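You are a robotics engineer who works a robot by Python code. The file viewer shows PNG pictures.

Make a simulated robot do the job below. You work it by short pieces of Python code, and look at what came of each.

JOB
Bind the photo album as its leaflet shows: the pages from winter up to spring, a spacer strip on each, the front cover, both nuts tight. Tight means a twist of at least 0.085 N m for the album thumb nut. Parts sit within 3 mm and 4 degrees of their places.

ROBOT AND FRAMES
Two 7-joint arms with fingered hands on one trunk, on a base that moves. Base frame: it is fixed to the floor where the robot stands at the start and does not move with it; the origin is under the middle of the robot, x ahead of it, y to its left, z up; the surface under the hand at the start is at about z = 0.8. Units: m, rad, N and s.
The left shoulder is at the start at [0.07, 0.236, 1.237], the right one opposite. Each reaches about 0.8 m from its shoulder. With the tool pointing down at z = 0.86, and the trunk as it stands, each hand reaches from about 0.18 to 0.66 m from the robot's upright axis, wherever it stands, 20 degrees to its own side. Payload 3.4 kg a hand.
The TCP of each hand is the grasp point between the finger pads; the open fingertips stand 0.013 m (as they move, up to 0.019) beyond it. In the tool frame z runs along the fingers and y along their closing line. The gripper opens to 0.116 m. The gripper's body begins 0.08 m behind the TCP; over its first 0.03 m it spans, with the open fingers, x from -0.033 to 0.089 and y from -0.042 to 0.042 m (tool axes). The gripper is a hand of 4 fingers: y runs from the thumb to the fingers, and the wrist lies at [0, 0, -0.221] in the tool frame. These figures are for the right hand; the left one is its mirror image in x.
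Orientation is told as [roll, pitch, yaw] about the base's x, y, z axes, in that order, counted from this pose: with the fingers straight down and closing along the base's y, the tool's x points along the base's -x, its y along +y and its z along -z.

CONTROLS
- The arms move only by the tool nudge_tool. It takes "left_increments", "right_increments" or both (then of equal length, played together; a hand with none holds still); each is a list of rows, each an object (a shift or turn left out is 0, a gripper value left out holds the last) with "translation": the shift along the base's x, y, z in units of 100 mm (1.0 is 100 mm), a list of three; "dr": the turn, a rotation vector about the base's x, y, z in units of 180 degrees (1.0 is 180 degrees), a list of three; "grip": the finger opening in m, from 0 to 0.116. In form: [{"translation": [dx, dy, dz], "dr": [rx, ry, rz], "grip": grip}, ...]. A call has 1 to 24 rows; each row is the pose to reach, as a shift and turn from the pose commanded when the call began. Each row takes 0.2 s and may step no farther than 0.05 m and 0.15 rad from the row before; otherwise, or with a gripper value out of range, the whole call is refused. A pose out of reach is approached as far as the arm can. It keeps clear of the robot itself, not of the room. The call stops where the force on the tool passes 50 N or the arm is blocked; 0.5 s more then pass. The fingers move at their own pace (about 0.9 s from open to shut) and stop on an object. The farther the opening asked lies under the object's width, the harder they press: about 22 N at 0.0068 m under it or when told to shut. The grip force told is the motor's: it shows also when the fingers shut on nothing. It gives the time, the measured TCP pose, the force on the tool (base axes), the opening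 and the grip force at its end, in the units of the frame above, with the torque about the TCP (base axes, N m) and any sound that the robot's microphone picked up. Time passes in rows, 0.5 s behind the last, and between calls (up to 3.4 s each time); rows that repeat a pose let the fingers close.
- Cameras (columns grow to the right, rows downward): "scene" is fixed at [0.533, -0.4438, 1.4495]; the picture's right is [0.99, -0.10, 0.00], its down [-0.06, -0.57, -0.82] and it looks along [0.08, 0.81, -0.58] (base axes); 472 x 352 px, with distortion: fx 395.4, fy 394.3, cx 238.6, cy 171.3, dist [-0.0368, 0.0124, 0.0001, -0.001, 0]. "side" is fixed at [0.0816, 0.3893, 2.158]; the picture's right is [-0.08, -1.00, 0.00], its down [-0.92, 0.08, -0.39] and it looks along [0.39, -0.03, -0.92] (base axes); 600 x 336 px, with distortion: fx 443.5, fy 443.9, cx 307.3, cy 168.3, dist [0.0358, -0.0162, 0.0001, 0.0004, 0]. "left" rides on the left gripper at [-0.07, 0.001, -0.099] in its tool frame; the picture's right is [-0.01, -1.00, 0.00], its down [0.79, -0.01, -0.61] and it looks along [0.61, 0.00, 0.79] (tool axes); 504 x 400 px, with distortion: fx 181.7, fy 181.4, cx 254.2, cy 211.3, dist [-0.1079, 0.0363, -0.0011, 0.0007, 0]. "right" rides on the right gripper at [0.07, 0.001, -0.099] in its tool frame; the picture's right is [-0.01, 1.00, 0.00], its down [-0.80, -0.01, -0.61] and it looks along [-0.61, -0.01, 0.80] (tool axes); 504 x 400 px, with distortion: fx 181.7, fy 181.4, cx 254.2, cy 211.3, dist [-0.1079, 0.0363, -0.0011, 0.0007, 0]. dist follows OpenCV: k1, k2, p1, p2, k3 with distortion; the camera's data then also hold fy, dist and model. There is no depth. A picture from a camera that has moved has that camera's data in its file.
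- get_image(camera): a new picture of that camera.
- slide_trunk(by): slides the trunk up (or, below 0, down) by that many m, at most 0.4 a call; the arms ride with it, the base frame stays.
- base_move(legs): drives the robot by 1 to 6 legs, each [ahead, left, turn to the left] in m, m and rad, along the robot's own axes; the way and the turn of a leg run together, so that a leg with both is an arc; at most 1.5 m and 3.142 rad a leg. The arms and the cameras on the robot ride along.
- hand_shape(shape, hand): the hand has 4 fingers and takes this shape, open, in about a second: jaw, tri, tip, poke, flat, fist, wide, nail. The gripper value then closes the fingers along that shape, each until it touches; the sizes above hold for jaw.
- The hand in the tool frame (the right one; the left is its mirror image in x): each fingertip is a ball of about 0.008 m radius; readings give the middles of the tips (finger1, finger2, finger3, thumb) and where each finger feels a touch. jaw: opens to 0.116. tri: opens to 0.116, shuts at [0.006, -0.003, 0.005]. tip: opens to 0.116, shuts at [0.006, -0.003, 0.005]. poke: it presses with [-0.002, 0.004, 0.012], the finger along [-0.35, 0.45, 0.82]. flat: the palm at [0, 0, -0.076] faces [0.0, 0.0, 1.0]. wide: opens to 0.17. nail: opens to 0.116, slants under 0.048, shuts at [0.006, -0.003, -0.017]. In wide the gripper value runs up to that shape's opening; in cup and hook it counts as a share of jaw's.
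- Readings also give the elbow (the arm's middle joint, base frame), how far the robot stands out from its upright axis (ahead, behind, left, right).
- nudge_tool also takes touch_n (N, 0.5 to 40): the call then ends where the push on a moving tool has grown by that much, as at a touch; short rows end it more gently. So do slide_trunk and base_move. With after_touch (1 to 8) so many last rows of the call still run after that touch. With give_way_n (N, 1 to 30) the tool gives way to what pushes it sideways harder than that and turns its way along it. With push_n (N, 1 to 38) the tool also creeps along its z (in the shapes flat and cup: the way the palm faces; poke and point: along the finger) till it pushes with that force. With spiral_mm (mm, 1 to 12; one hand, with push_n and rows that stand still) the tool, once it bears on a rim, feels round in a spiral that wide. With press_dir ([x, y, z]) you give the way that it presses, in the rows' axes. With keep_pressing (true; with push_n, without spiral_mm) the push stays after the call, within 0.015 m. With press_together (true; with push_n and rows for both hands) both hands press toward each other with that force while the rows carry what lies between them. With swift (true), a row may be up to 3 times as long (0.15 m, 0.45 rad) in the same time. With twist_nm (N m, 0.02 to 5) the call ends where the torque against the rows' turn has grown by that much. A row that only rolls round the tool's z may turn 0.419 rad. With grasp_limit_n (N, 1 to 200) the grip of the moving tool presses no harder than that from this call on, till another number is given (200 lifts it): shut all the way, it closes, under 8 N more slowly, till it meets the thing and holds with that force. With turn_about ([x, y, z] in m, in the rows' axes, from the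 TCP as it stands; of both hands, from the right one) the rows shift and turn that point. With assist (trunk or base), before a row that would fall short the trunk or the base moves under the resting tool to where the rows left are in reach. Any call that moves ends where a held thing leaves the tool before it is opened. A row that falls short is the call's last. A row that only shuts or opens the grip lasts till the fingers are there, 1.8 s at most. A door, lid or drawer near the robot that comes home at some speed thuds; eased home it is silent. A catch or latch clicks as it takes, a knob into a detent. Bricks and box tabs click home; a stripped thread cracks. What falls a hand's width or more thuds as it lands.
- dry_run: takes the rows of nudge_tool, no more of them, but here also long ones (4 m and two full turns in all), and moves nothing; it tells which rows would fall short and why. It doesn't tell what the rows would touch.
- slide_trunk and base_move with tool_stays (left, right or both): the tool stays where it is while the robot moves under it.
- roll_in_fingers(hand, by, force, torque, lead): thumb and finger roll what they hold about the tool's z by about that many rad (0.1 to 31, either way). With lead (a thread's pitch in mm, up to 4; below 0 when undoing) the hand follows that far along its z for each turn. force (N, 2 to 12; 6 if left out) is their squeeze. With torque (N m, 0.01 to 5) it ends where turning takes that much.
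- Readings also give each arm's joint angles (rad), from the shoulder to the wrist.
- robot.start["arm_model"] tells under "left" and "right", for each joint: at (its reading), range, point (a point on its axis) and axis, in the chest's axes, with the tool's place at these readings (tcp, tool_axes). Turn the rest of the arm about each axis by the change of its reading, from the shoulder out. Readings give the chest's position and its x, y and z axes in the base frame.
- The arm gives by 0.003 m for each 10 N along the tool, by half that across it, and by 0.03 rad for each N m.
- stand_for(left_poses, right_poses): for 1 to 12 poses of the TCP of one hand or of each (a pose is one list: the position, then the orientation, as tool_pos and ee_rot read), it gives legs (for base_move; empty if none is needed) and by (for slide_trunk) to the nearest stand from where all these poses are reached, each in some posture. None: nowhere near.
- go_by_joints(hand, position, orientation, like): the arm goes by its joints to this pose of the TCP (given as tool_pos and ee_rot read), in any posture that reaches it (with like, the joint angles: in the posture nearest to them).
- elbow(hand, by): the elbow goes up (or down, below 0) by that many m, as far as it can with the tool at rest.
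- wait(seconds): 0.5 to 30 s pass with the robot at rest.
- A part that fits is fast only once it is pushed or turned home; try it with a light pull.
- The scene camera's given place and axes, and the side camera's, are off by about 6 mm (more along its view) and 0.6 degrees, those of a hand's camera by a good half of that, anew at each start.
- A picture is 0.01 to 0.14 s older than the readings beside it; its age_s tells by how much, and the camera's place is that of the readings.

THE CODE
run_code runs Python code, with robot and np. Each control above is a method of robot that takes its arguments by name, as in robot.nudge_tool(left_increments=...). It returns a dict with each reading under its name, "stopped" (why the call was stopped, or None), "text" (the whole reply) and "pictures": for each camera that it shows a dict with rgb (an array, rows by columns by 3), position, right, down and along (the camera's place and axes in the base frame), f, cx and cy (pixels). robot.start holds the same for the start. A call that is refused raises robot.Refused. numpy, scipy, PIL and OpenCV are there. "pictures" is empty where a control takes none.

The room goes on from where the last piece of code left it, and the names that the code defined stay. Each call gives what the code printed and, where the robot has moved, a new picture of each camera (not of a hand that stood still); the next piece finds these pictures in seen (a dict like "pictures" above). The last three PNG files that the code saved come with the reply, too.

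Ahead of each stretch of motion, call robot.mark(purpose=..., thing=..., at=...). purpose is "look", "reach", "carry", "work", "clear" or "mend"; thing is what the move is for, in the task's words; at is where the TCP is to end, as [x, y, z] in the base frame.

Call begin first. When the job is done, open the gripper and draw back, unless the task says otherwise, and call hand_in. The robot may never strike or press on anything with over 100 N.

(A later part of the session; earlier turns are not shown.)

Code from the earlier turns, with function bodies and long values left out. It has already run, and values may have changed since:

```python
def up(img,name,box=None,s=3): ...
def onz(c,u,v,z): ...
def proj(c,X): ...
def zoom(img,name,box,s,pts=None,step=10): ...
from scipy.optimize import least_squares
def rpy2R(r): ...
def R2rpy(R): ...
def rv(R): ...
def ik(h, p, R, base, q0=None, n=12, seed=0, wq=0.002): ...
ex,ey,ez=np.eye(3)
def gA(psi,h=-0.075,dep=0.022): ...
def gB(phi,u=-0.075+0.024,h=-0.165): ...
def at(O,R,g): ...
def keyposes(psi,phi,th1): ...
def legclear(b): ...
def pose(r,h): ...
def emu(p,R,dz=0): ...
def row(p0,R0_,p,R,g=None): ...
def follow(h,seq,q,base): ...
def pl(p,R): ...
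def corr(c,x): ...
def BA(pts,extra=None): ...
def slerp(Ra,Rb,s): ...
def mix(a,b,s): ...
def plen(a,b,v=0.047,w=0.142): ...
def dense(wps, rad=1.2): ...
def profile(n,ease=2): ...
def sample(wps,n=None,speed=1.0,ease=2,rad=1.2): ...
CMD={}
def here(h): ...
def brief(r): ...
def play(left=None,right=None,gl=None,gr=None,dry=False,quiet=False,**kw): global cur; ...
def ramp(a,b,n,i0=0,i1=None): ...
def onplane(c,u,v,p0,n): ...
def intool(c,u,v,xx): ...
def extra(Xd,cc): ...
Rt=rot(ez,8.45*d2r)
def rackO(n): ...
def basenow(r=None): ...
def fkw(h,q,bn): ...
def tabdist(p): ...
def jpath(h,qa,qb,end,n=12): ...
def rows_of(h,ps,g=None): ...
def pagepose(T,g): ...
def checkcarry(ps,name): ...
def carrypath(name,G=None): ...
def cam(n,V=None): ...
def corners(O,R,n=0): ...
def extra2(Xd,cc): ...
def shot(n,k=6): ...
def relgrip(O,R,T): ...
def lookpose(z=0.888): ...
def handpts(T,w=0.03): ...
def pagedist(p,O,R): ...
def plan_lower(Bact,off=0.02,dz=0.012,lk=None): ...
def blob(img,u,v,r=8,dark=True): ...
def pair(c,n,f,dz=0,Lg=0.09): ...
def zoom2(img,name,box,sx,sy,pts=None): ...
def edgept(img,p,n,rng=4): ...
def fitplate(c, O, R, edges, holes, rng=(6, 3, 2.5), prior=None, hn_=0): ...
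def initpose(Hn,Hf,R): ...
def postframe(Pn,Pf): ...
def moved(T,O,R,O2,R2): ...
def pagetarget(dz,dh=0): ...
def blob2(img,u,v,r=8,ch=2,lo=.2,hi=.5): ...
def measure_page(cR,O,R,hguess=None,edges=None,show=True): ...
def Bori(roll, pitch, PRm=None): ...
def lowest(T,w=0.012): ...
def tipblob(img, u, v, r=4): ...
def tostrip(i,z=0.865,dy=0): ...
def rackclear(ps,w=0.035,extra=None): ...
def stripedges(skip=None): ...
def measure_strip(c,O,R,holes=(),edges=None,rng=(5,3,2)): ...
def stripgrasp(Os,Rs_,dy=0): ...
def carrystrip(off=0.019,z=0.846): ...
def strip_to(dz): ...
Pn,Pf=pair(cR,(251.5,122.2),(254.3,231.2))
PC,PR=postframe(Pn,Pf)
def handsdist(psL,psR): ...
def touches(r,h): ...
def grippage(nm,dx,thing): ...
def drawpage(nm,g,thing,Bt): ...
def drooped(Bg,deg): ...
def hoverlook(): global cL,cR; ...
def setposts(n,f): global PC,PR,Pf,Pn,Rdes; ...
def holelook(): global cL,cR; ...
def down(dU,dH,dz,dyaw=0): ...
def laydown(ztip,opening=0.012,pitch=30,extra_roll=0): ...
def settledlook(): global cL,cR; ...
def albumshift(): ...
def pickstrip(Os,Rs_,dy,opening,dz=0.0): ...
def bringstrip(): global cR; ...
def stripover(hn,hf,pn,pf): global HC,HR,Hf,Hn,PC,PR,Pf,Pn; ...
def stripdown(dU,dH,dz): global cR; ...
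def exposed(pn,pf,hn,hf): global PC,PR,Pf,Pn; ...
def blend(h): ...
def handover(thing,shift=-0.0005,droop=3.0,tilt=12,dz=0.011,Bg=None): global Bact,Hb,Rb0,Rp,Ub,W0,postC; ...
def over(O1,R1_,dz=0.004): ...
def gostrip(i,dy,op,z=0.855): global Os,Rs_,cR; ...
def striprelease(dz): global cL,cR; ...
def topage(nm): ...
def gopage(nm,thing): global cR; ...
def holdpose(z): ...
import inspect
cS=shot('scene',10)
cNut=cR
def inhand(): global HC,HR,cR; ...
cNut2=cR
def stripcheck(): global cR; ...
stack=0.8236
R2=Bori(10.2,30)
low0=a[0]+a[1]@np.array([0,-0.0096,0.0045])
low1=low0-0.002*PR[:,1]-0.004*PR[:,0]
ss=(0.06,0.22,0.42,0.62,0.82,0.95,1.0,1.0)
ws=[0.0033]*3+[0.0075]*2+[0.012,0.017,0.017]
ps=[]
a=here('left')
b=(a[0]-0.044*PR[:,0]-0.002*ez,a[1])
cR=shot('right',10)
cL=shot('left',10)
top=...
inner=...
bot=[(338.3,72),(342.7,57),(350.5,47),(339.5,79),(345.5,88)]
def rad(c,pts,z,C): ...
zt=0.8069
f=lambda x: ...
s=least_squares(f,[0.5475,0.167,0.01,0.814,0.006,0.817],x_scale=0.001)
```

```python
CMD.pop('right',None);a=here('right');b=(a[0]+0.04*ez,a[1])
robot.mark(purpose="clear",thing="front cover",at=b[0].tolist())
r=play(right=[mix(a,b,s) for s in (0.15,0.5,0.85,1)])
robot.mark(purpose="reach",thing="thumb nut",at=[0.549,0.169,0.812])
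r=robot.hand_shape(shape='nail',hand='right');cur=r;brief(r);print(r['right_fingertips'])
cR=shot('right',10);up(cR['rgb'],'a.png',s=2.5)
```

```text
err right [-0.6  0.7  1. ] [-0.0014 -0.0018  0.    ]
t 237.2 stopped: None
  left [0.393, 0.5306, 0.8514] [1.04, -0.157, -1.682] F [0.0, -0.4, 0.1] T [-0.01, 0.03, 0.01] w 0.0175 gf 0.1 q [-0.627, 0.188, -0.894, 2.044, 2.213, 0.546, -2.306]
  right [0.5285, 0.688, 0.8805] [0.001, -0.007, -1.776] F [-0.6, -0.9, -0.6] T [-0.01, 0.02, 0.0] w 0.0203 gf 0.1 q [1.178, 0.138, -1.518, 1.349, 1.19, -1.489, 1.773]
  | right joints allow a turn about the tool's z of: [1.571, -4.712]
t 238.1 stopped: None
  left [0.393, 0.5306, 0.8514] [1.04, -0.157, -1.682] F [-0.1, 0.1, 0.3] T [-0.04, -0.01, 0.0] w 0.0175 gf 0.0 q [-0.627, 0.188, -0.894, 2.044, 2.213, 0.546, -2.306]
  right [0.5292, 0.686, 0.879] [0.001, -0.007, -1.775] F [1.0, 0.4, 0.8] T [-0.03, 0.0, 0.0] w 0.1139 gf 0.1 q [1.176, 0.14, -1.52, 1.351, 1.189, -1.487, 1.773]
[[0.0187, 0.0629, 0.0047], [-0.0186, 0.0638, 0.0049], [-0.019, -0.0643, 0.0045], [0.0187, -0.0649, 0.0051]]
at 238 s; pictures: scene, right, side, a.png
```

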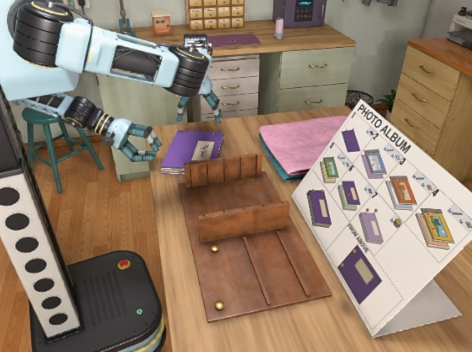

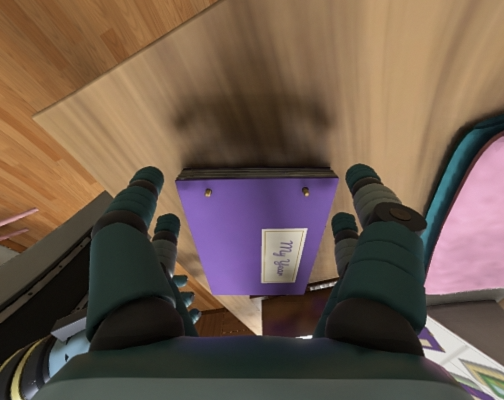

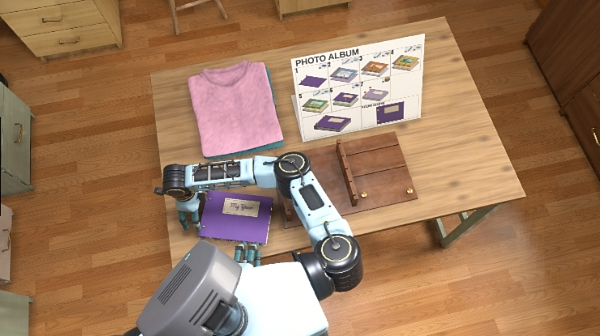

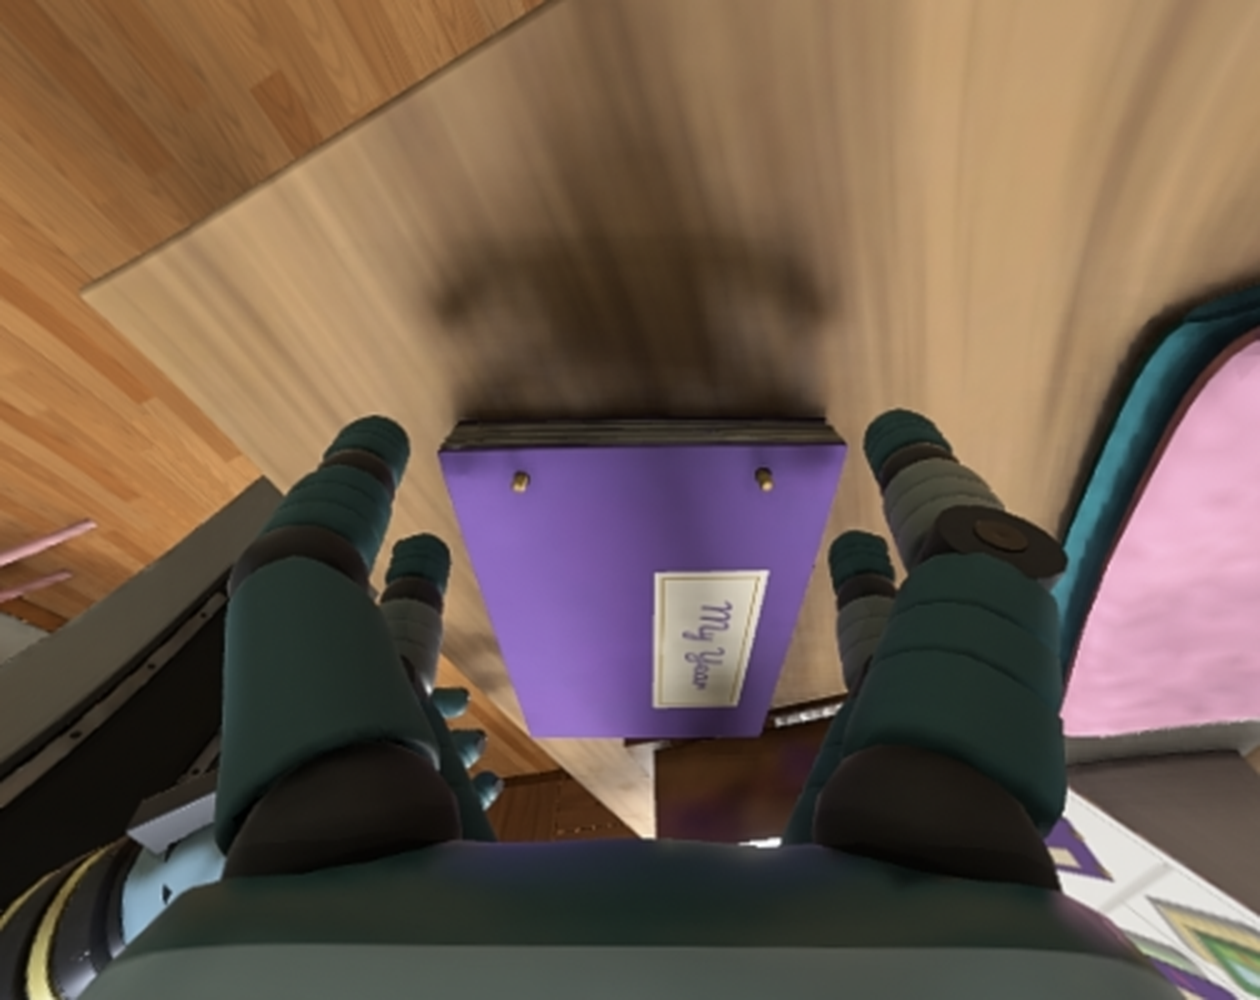

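```python
zoom(cR['rgb'],'a.png',(170,160,225,210),18,step=5);zoom(cR['rgb'],'b.png',(290,160,345,210),18,step=5)
cD=shot('side',12);zoom(cD['rgb'],'c.png',(190,180,285,250),11)
```

```text
at 238 s; pictures: a.png, b.png, c.png
```

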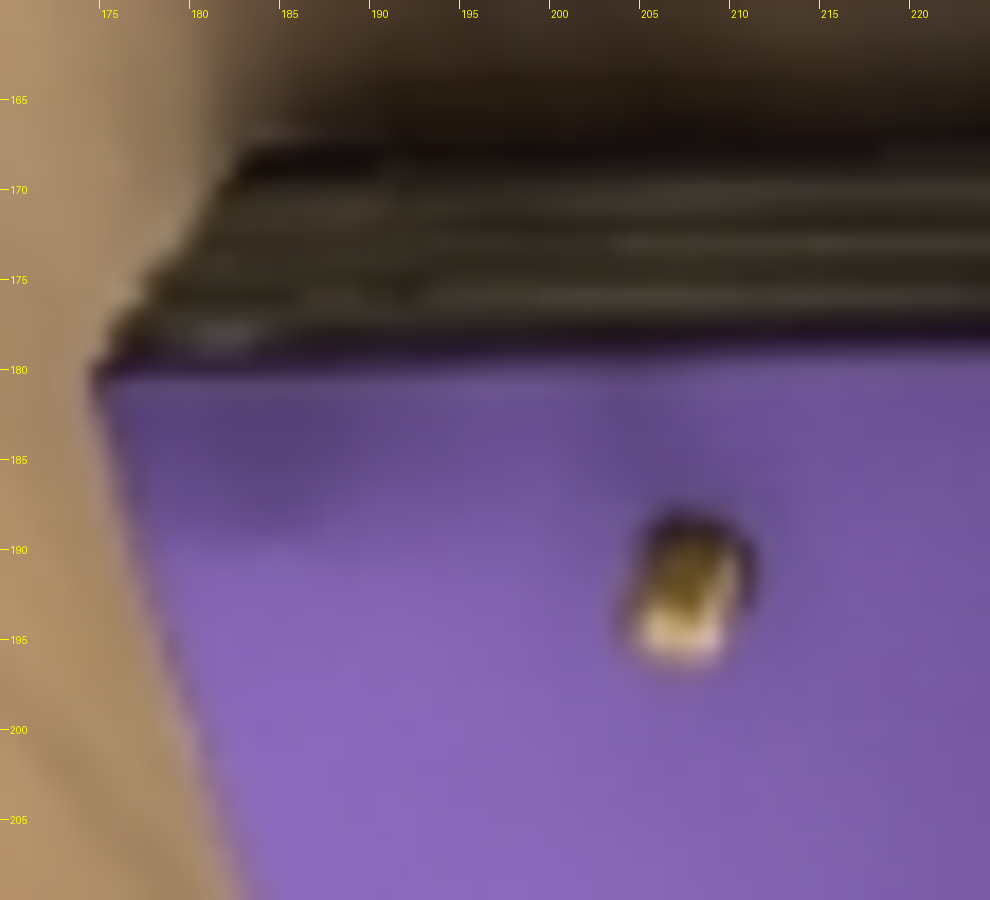

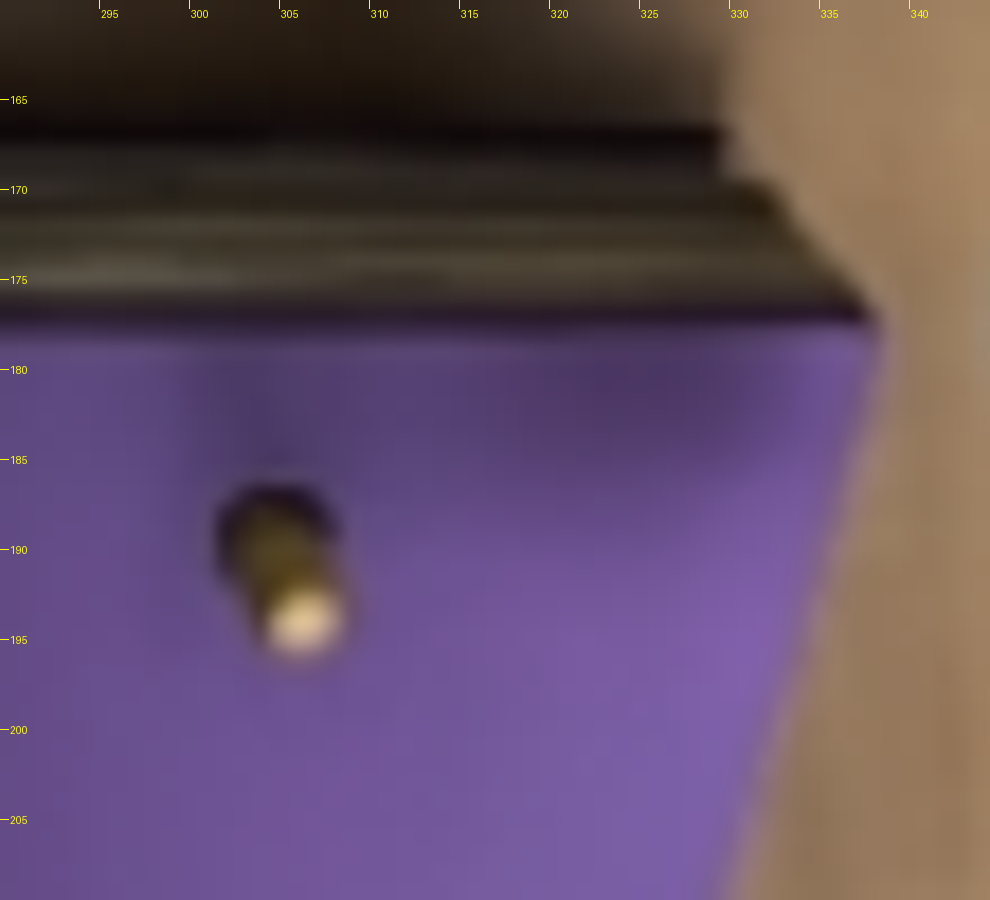

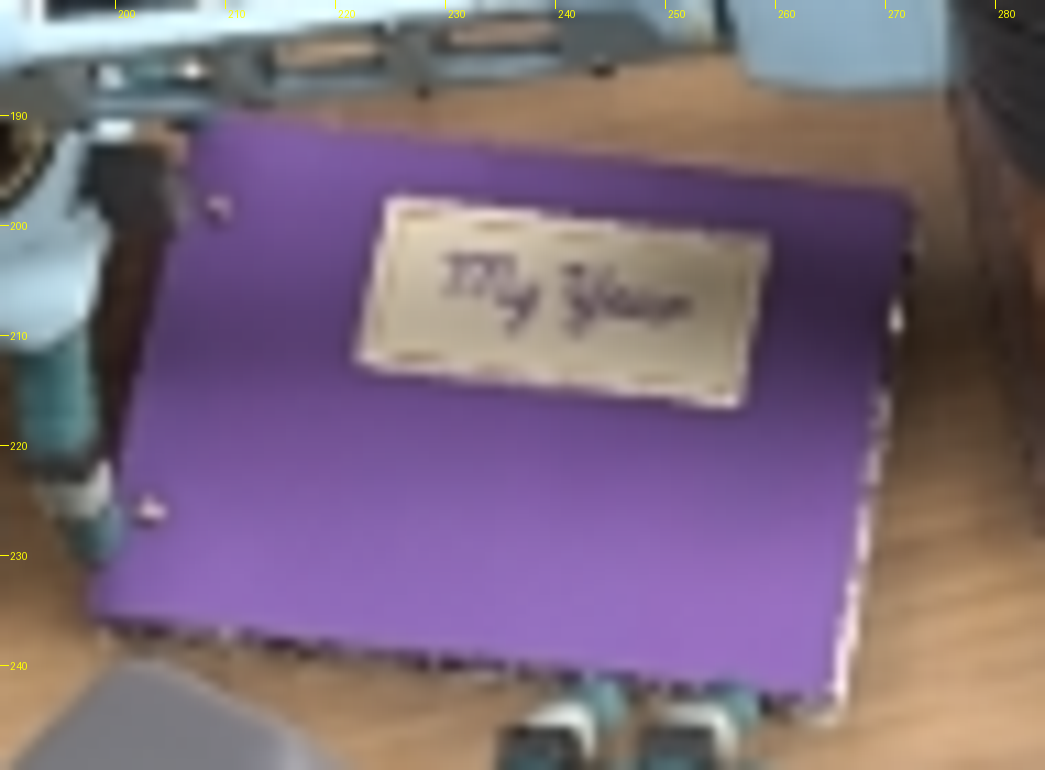

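```python
exposed((207.1,194.9),(306.4,194.0),(208.2,190.8),(304.9,189.3))
Hn,Hf=pair(cR,(208.2,190.8),(304.9,189.3));print(((Hn-Pn)@PR*1000).round(2),((Hf-Pf)@PR*1000).round(2))
O0,R0c=postframe(Hn,Hf)
Oc,Rc,E,res=fitplate(cR,O0,R0c,[((-0.07,0.012,0),(0.07,0.012,0),12),((-0.075,0.008,0),(-0.075,-0.19,0),14),((0.075,0.008,0),(0.075,-0.19,0),14),((-0.06,-0.198,0),(0.06,-0.198,0),10)],[((-0.045,0,0),(208.2,190.8)),((0.045,0,0),(304.9,189.3))],rng=(3,2,2))
print('cover vs posts deg',np.degrees(rv(Rc@PR.T)@PR).round(2),'centre off mm',(((Oc-0.093*Rc[:,1])-(PC-0.093*PR[:,1]))@PR*1000).round(1))
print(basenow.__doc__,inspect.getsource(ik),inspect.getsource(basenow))
N1=np.array([0.5490,0.1690,0.8069]);N2=np.array([0.549,0.020,0.8069])
Rn=Rt@rpy2R([0,0,-np.pi/2]);print(Rn.round(3))
for N in (N1,N2):
    print(robot.stand_for(right_poses=[list(N+0.004*ez)+list(R2rpy(Rn))])['text'])
```

```text
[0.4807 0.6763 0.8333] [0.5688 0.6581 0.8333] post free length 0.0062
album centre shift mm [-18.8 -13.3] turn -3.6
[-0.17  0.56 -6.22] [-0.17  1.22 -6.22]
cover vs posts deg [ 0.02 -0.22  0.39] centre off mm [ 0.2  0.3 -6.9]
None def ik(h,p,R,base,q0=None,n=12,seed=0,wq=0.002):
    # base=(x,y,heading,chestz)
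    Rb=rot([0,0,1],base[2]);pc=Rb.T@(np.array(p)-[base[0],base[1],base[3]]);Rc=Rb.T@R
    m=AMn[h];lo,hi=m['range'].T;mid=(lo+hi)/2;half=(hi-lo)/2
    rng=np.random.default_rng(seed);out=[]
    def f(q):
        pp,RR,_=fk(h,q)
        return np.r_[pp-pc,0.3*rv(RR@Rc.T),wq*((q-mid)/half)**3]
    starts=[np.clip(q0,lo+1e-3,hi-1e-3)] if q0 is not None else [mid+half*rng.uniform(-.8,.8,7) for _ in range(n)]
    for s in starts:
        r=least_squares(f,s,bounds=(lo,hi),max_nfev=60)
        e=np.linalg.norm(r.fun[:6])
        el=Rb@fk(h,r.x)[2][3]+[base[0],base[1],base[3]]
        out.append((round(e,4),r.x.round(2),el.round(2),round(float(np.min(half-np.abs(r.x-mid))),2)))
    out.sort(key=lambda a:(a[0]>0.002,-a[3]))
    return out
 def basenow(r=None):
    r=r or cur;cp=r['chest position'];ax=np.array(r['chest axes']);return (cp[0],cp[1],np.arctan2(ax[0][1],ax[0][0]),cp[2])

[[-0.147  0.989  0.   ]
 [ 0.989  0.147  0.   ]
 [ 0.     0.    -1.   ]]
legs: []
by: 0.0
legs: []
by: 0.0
at 238 s; pictures: scene, side
```

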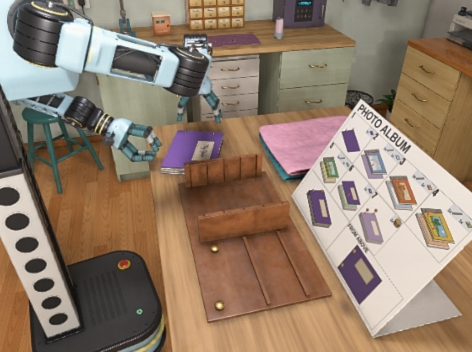

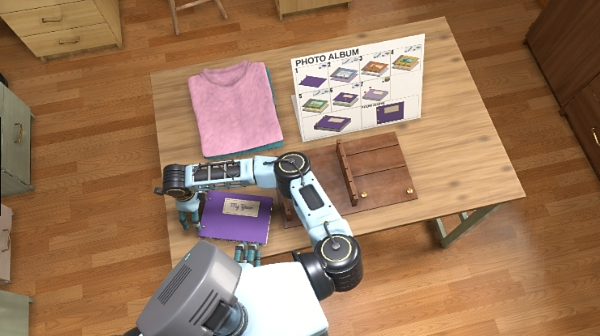

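```python
a=here('right');p=N2-0.008*Rn[:,0]+0.002*Rn[:,1];p[2]=0.845
wps=[a,(np.array([0.525,0.60,0.945]),slerp(a[1],Rn,0.15),1.3),(np.array([0.542,0.09,0.945]),slerp(a[1],Rn,0.95),1.2),(p,Rn)]
ps=sample(wps,ease=3);n=len(ps);print(n,[q[0].round(3).tolist() for q in ps])
gr=[0.09,0.07,0.05,0.04]+[0.030]*(n-4)
if n<=24 and play(right=ps,dry=True):
    robot.mark(purpose="reach",thing="thumb nut",at=(N2+0.002*ez).tolist())
    r=play(right=ps,gr=gr);print(r['right_fingertips'])
    cR=shot('right',10);up(cR['rgb'],'a.png',s=2);zoom(cR['rgb'],'b.png',(200,120,310,230),9,step=5)
```

```text
19 [[0.529, 0.678, 0.886], [0.528, 0.66, 0.9], [0.527, 0.632, 0.92], [0.526, 0.59, 0.939], [0.527, 0.544, 0.945], [0.528, 0.499, 0.945], [0.53, 0.453, 0.945], [0.531, 0.407, 0.945], [0.533, 0.361, 0.945], [0.535, 0.315, 0.945], [0.536, 0.269, 0.945], [0.538, 0.223, 0.945], [0.539, 0.177, 0.945], [0.541, 0.131, 0.944], [0.543, 0.088, 0.93], [0.547, 0.054, 0.899], [0.549, 0.033, 0.872], [0.551, 0.019, 0.854], [0.552, 0.012, 0.845]]
19 rows: every row is in reach
  err right [ 0.8 -1.   0.7] [ 0.0026 -0.0037  0.0083]
t 243.4 stopped: None
  left [0.3929, 0.5293, 0.8535] [1.04, -0.157, -1.682] F [-1.1, 0.4, 0.5] T [-0.02, -0.03, 0.02] w 0.0175 gf 0.1 q [-0.637, 0.182, -0.881, 2.042, 2.217, 0.532, -2.316]
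  right [0.553, 0.0114, 0.8457] [0.004, 0.002, -1.415] F [-0.6, 0.3, 0.1] T [-0.02, -0.02, -0.01] w 0.0298 gf 0.0 q [1.101, 1.826, -1.806, 1.555, 1.731, -0.881, -0.147]
  | right joints allow a turn about the tool's z of: [3.142, -2.793]
[[0.019, 0.0237, -0.0174], [-0.0189, 0.0234, -0.0172], [-0.0187, -0.0232, -0.0168], [0.0193, -0.0226, -0.0165]]
at 243 s; pictures: scene, right, side, a.png, b.png
```

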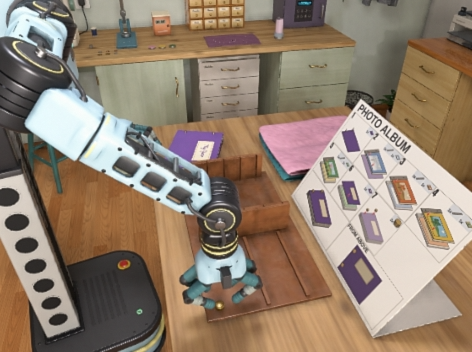

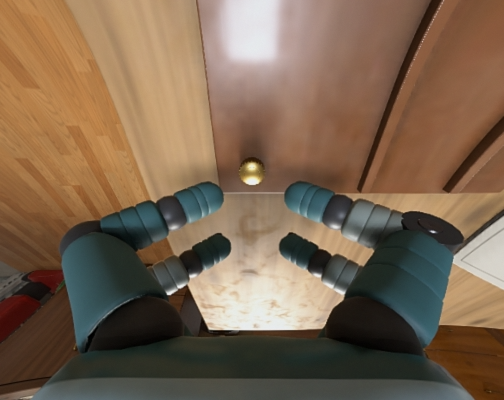

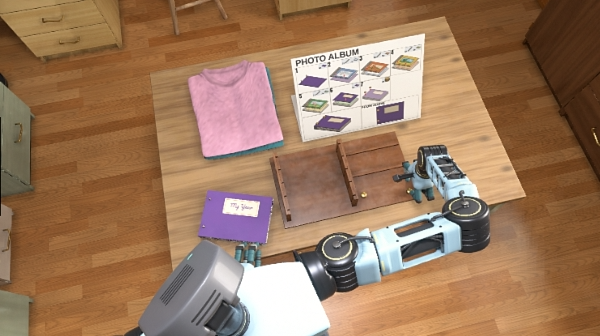

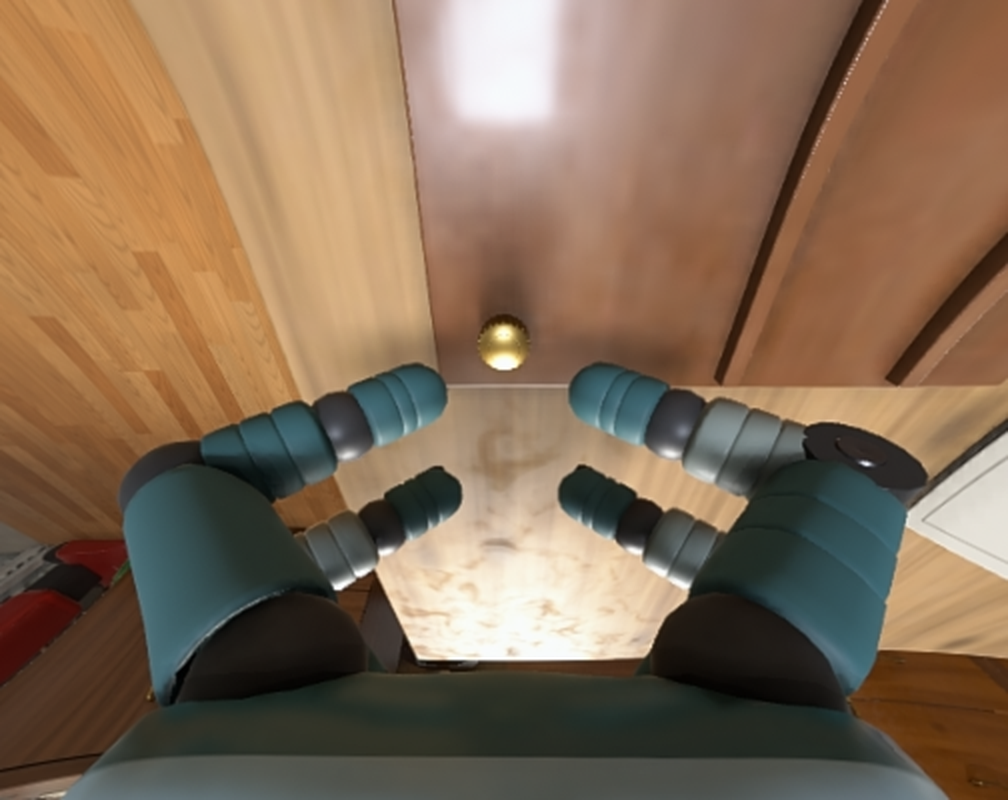

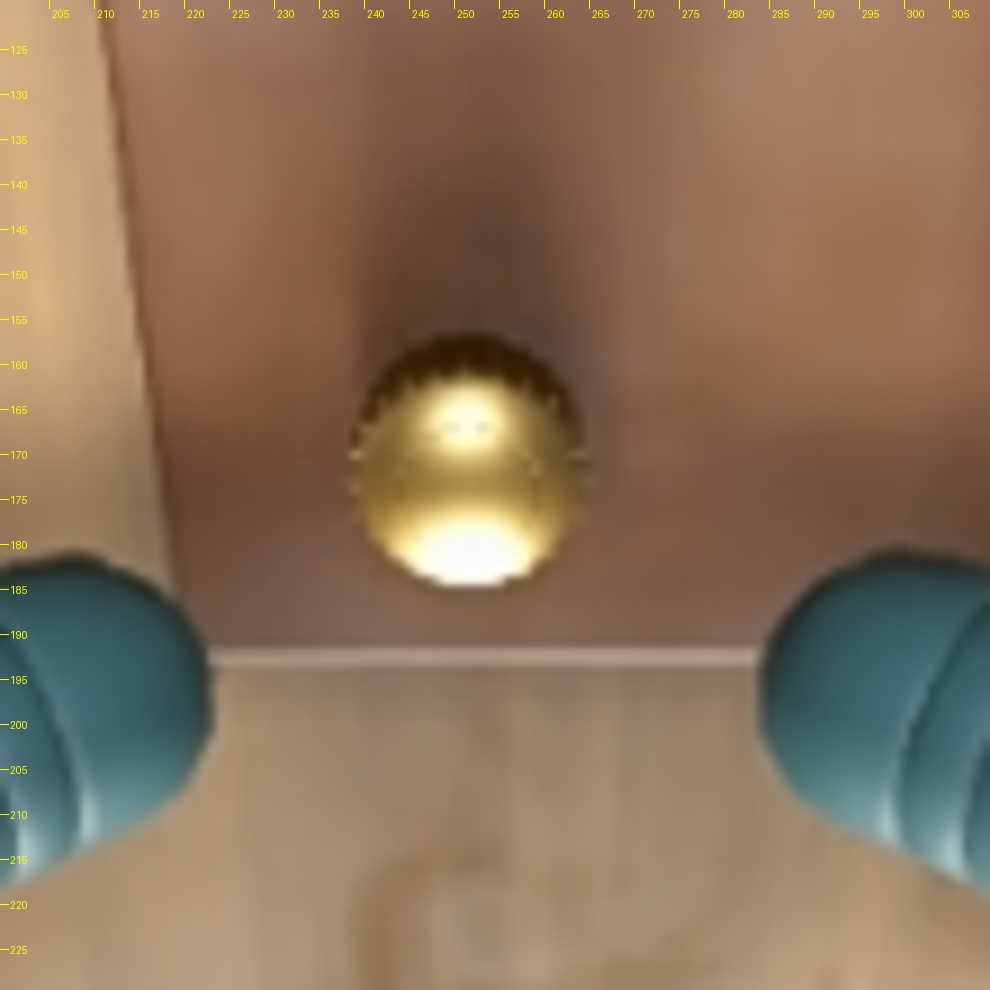

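```python
def nutmodel(c,C,zb,n=60):
    t=np.linspace(0,2*np.pi,n,endpoint=False);cs=np.c_[np.cos(t),np.sin(t)]
    return [proj(c,np.c_[C[:2]+r_*cs,np.full(n,zb+h)]) for r_,h in ((0.0096,0),(0.0096,0.0085),(0.0059,0.011))]
def fitnut(c,C0,zb,umin,umax,vmin,vmax):
    def f(x):
        P=np.vstack(nutmodel(c,x[:2],x[2]));return np.r_[P[:,0].min()-umin,P[:,0].max()-umax,P[:,1].min()-vmin,P[:,1].max()-vmax,(x[2]-zb)/0.001]
    s=least_squares(f,[C0[0],C0[1],zb],x_scale=0.001,diff_step=1e-4);print('nut',s.x.round(4),s.fun.round(2));return s.x
N=fitnut(cR,N2,0.8069,238.4,264.6,156.5,184.7)
pT,RT=pose(cur,'right');print('in tool',((N-pT)@RT).round(4))
zoom(cR['rgb'],'a.png',(230,148,275,192),20,step=5,pts=np.vstack(nutmodel(cR,N,N[2],30)))
zoom(cR['rgb'],'b.png',(150,170,360,285),5)
cS=shot('scene',10);zoom(cS['rgb'],'c.png',(170,245,275,325),9)
```

```text
nut [0.5487 0.0207 0.8069] [-0.05  0.05 -0.08  0.09 -0.03]
in tool [ 0.0098 -0.003   0.0388]
at 243 s; pictures: a.png, b.png, c.png
```

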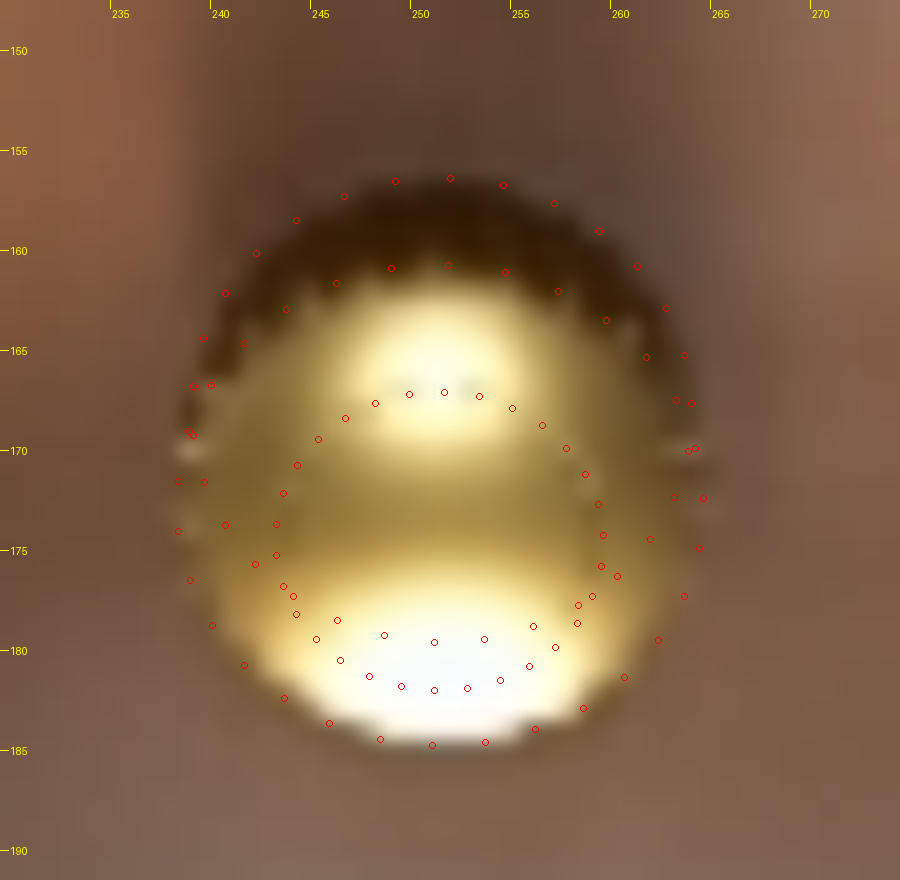

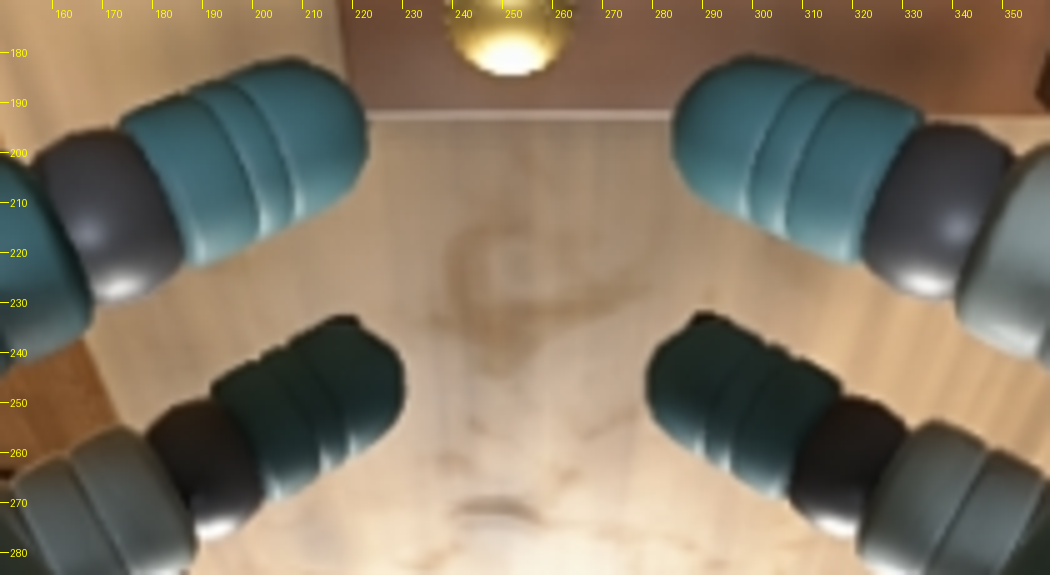

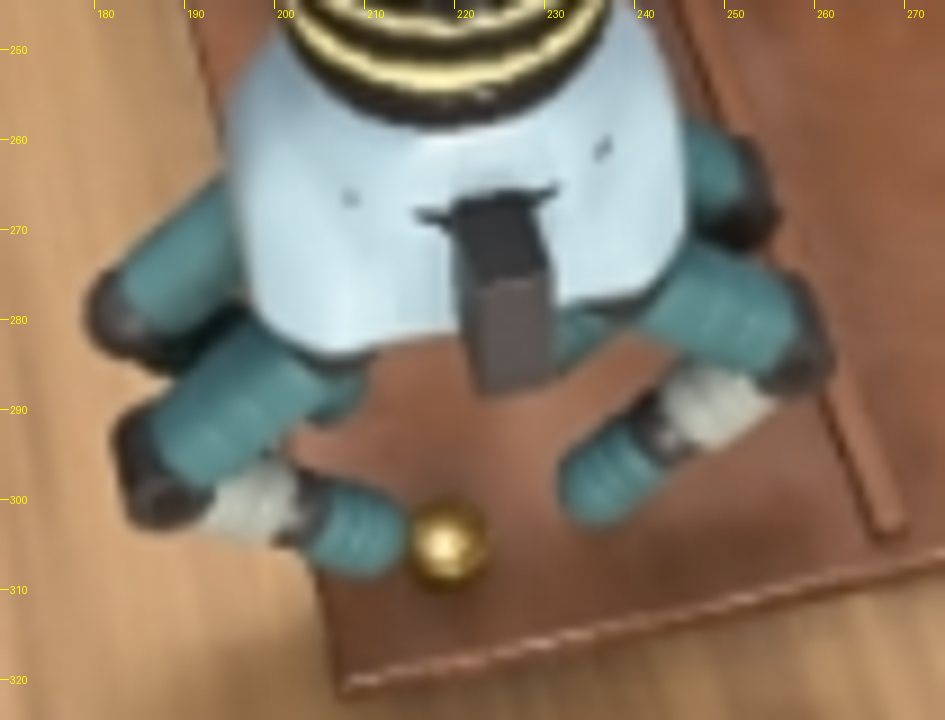

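```python
a=here('right');m=pose(cur,'right')
PIN=np.array([0.019,0.0003,-0.008])
tgt=N+0.003*ez-m[1]@PIN;g=(a[0]+tgt-m[0],a[1]);print(g[0])
ps=sample([a,(g[0]+0.022*ez,g[1],0.3),g],speed=0.3)
r=play(right=ps)
cR=shot('right',10);zoom(cR['rgb'],'a.png',(190,155,320,235),8,step=5)
```

```text
[0.55052873 0.00287503 0.80113043]
  err right [-0.6  0.5  0.6] [ 0.0014 -0.0028  0.0053]
t 244.9 stopped: None
  left [0.3929, 0.5294, 0.8534] [1.04, -0.157, -1.682] F [-0.2, 0.1, 0.1] T [0.01, 0.01, 0.0] w 0.0175 gf 0.0 q [-0.637, 0.182, -0.881, 2.042, 2.217, 0.532, -2.316]
  right [0.5499, 0.0034, 0.8017] [0.003, 0.001, -1.418] F [-0.1, -0.9, -0.3] T [0.0, 0.02, -0.01] w 0.0298 gf 0.1 q [1.061, 1.709, -1.913, 1.419, 1.838, -0.749, -0.223]
  | right joints allow a turn about the tool's z of: [3.142, -2.793]
at 245 s; pictures: scene, right, side, a.png
```

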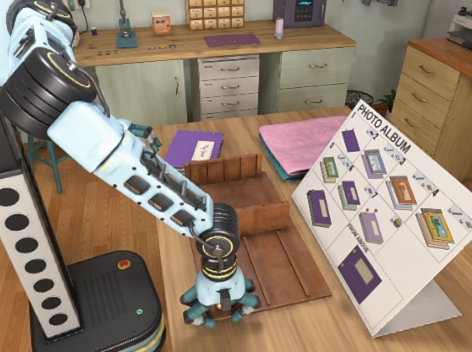

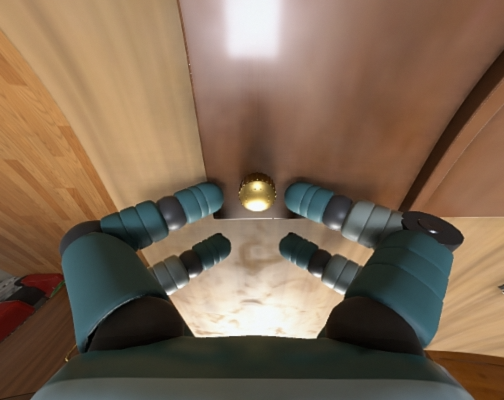

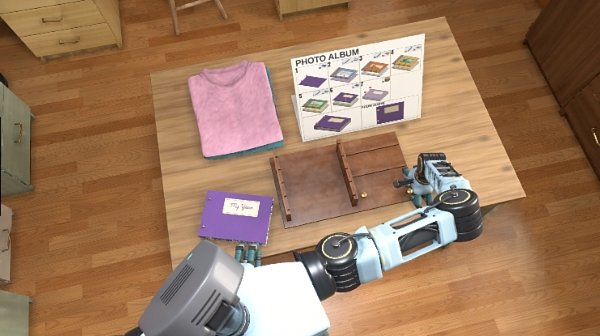

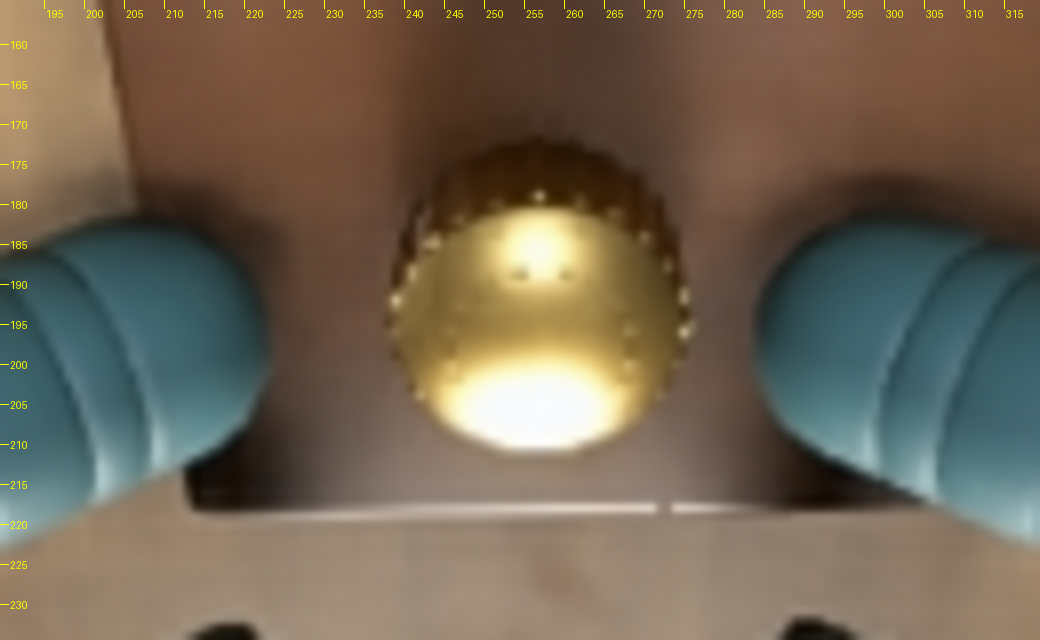

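```python
N=fitnut(cR,N,0.8069,238.0,275.7,172.0,211.0)
pT,RT=pose(cur,'right');print('in tool',((N-pT)@RT).round(4),cur['right_fingertips'])
# camera's own place in the tool
print('cam in tool',((cR['position']-pT)@RT).round(4))
for z in (0.8175,0.8185,0.8195):
    L,R_=onz(cR,207.5,197,z),onz(cR,299.7,196.3,z);print(z,np.linalg.norm(L-R_).round(4),(((L+R_)/2-N)@RT).round(4))
print(proj(cR,[pT+RT@np.array(t) for t in cur['right_fingertips']]).round(1))
```

```text
nut [0.5486 0.0193 0.8071] [ 0.32 -0.32  0.07 -0.13  0.19]
in tool [ 0.0159  0.0011 -0.0054] [[0.019, 0.0237, -0.0174], [-0.0189, 0.0234, -0.0172], [-0.0187, -0.0232, -0.0168], [0.0193, -0.0226, -0.0165]]
cam in tool [ 0.0667  0.0003 -0.0936]
0.8175 0.0471 [ 0.001  -0.0017 -0.0104]
0.8185 0.0465 [ 0.0016 -0.0017 -0.0114]
0.8195 0.0459 [ 0.0023 -0.0017 -0.0124]
[[302.4 194.4]
 [292.6 245.9]
 [218.1 245.7]
 [209.4 193.7]]
at 245 s; pictures: none, as the robot has not moved
```

```python
a=here('right');b=(a[0]-0.0017*a[1][:,0]+0.0017*a[1][:,1]-0.001*ez,a[1]);b2=(b[0]-0.001*ez,b[1])
r=play(right=[b]+[b2]*6,push_n=3)
print(r['right_fingertips'])
if touches(r,'right')>=1:
    a=here('right')
    r=play(right=[a]*4,gr=0.0,push_n=3,grasp_limit_n=5);print(r['right_fingertips'])
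cR=shot('right',10);zoom(cR['rgb'],'a.png',(190,155,320,275),8,step=5)
```

```text
t 246.5 stopped: None
  left [0.3925, 0.5295, 0.8536] [1.04, -0.157, -1.682] F [0.2, -0.8, 0.6] T [-0.01, -0.01, 0.03] w 0.0175 gf 0.0 q [-0.637, 0.18, -0.881, 2.04, 2.217, 0.532, -2.316]
  right [0.5507, 0.0009, 0.8009] [0.003, 0.001, -1.418] F [-0.6, -0.9, 4.4] T [0.05, 0.05, 0.04] w 0.0295 gf 0.0 q [1.058, 1.693, -1.92, 1.395, 1.859, -0.745, -0.241]
  | left_mean force: [0.03, 0.16, 0.02]
  | right_mean force: [-0.99, 0.99, 3.42]
  | right_touch: [[0.0183, 0.0213, -0.0081], -, -, [0.0163, -0.0203, -0.0073]]
  | right joints allow a turn about the tool's z of: [3.142, -2.793]
[[0.0185, 0.023, -0.017], [-0.0189, 0.0234, -0.0172], [-0.0187, -0.0232, -0.0168], [0.0194, -0.023, -0.0178]]
t 248.0 stopped: None
  left [0.3928, 0.5294, 0.8535] [1.04, -0.157, -1.682] F [0.2, -0.1, -0.3] T [-0.03, 0.01, -0.01] w 0.0175 gf 0.0 q [-0.637, 0.182, -0.881, 2.042, 2.217, 0.532, -2.316]
  right [0.5533, 0.0016, 0.7981] [0.003, 0.001, -1.416] F [0.3, -1.2, 2.0] T [0.05, 0.02, 0.01] w 0.0106 gf 5.0 q [1.056, 1.693, -1.918, 1.398, 1.855, -0.742, -0.237]
  | left_mean force: [0.22, 0.12, -0.12]
  | right_mean force: [0.05, 0.03, 2.11]
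  | right_touch: [[0.0181, 0.0127, -0.0117], -, -, [0.0163, -0.0125, -0.0118]]
  | right joints allow a turn about the tool's z of: [3.142, -2.793]
[[0.0196, 0.0168, -0.0178], [-0.0192, 0.0072, -0.0167], [-0.0191, -0.0071, -0.0172], [0.0182, -0.0151, -0.0181]]
at 248 s; pictures: scene, right, side, a.png
```

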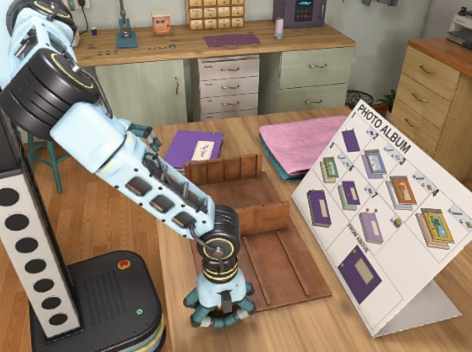

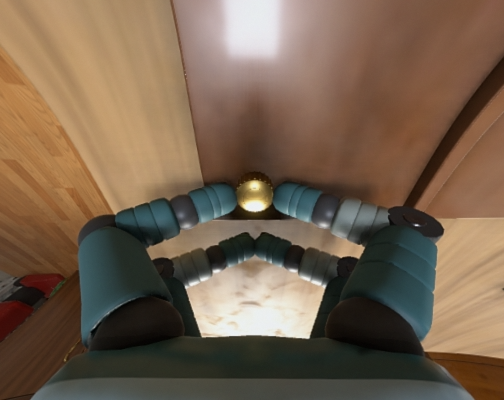

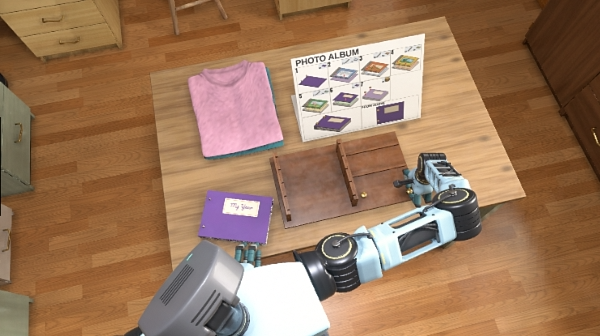

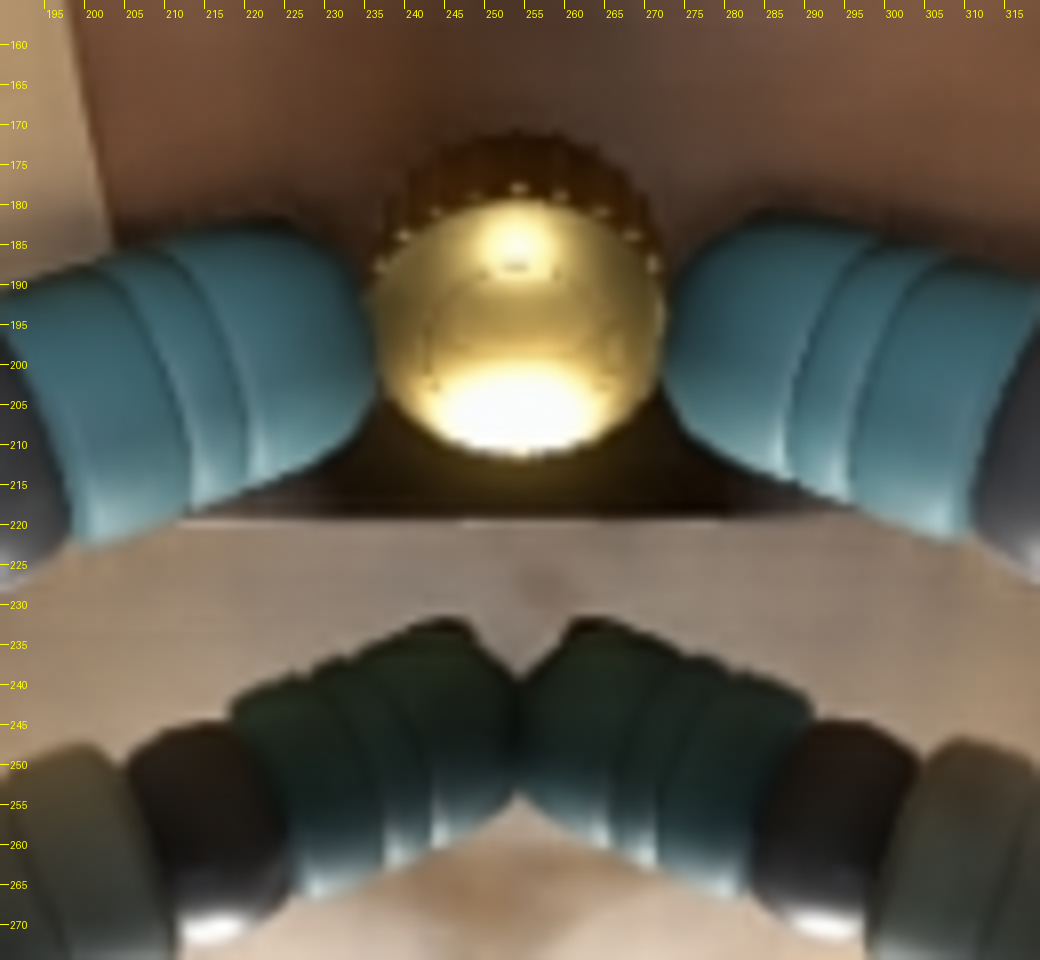

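```python
a=here('right')
robot.mark(purpose="carry",thing="thumb nut",at=(Pf-0.019*PR[:,1]-0.008*ez).tolist())
r=play(right=[(a[0]+z*ez,a[1]) for z in (0.004,0.012,0.020,0.028)]);print(r['right_fingertips'])
cR=shot('right',10);zoom(cR['rgb'],'a.png',(214,160,294,230),12,step=5)
cS=shot('scene',10);zoom(cS['rgb'],'c.png',(170,255,275,325),9)
```

```text
err right [-0.3 -0.5 -0. ] [-0.001  -0.0002 -0.    ]
t 249.4 stopped: None
  left [0.3928, 0.5293, 0.8535] [1.04, -0.157, -1.682] F [-0.3, 0.2, -0.2] T [0.0, 0.01, 0.02] w 0.0175 gf 0.1 q [-0.637, 0.182, -0.881, 2.042, 2.217, 0.532, -2.316]
  right [0.553, 0.0011, 0.8261] [0.003, 0.0, -1.416] F [0.3, 0.7, 0.2] T [0.04, 0.05, 0.0] w 0.0094 gf 4.9 q [1.07, 1.77, -1.847, 1.475, 1.792, -0.82, -0.202]
  | right_touch: [[0.0186, 0.0088, -0.0177], -, -, [0.0195, -0.0089, -0.0181]]
  | right joints allow a turn about the tool's z of: [3.142, -2.793]
[[0.0199, 0.0146, -0.0179], [-0.0191, 0.0061, -0.0185], [-0.0188, -0.006, -0.0179], [0.0191, -0.0147, -0.0185]]
at 249 s; pictures: scene, right, side, a.png, c.png
```

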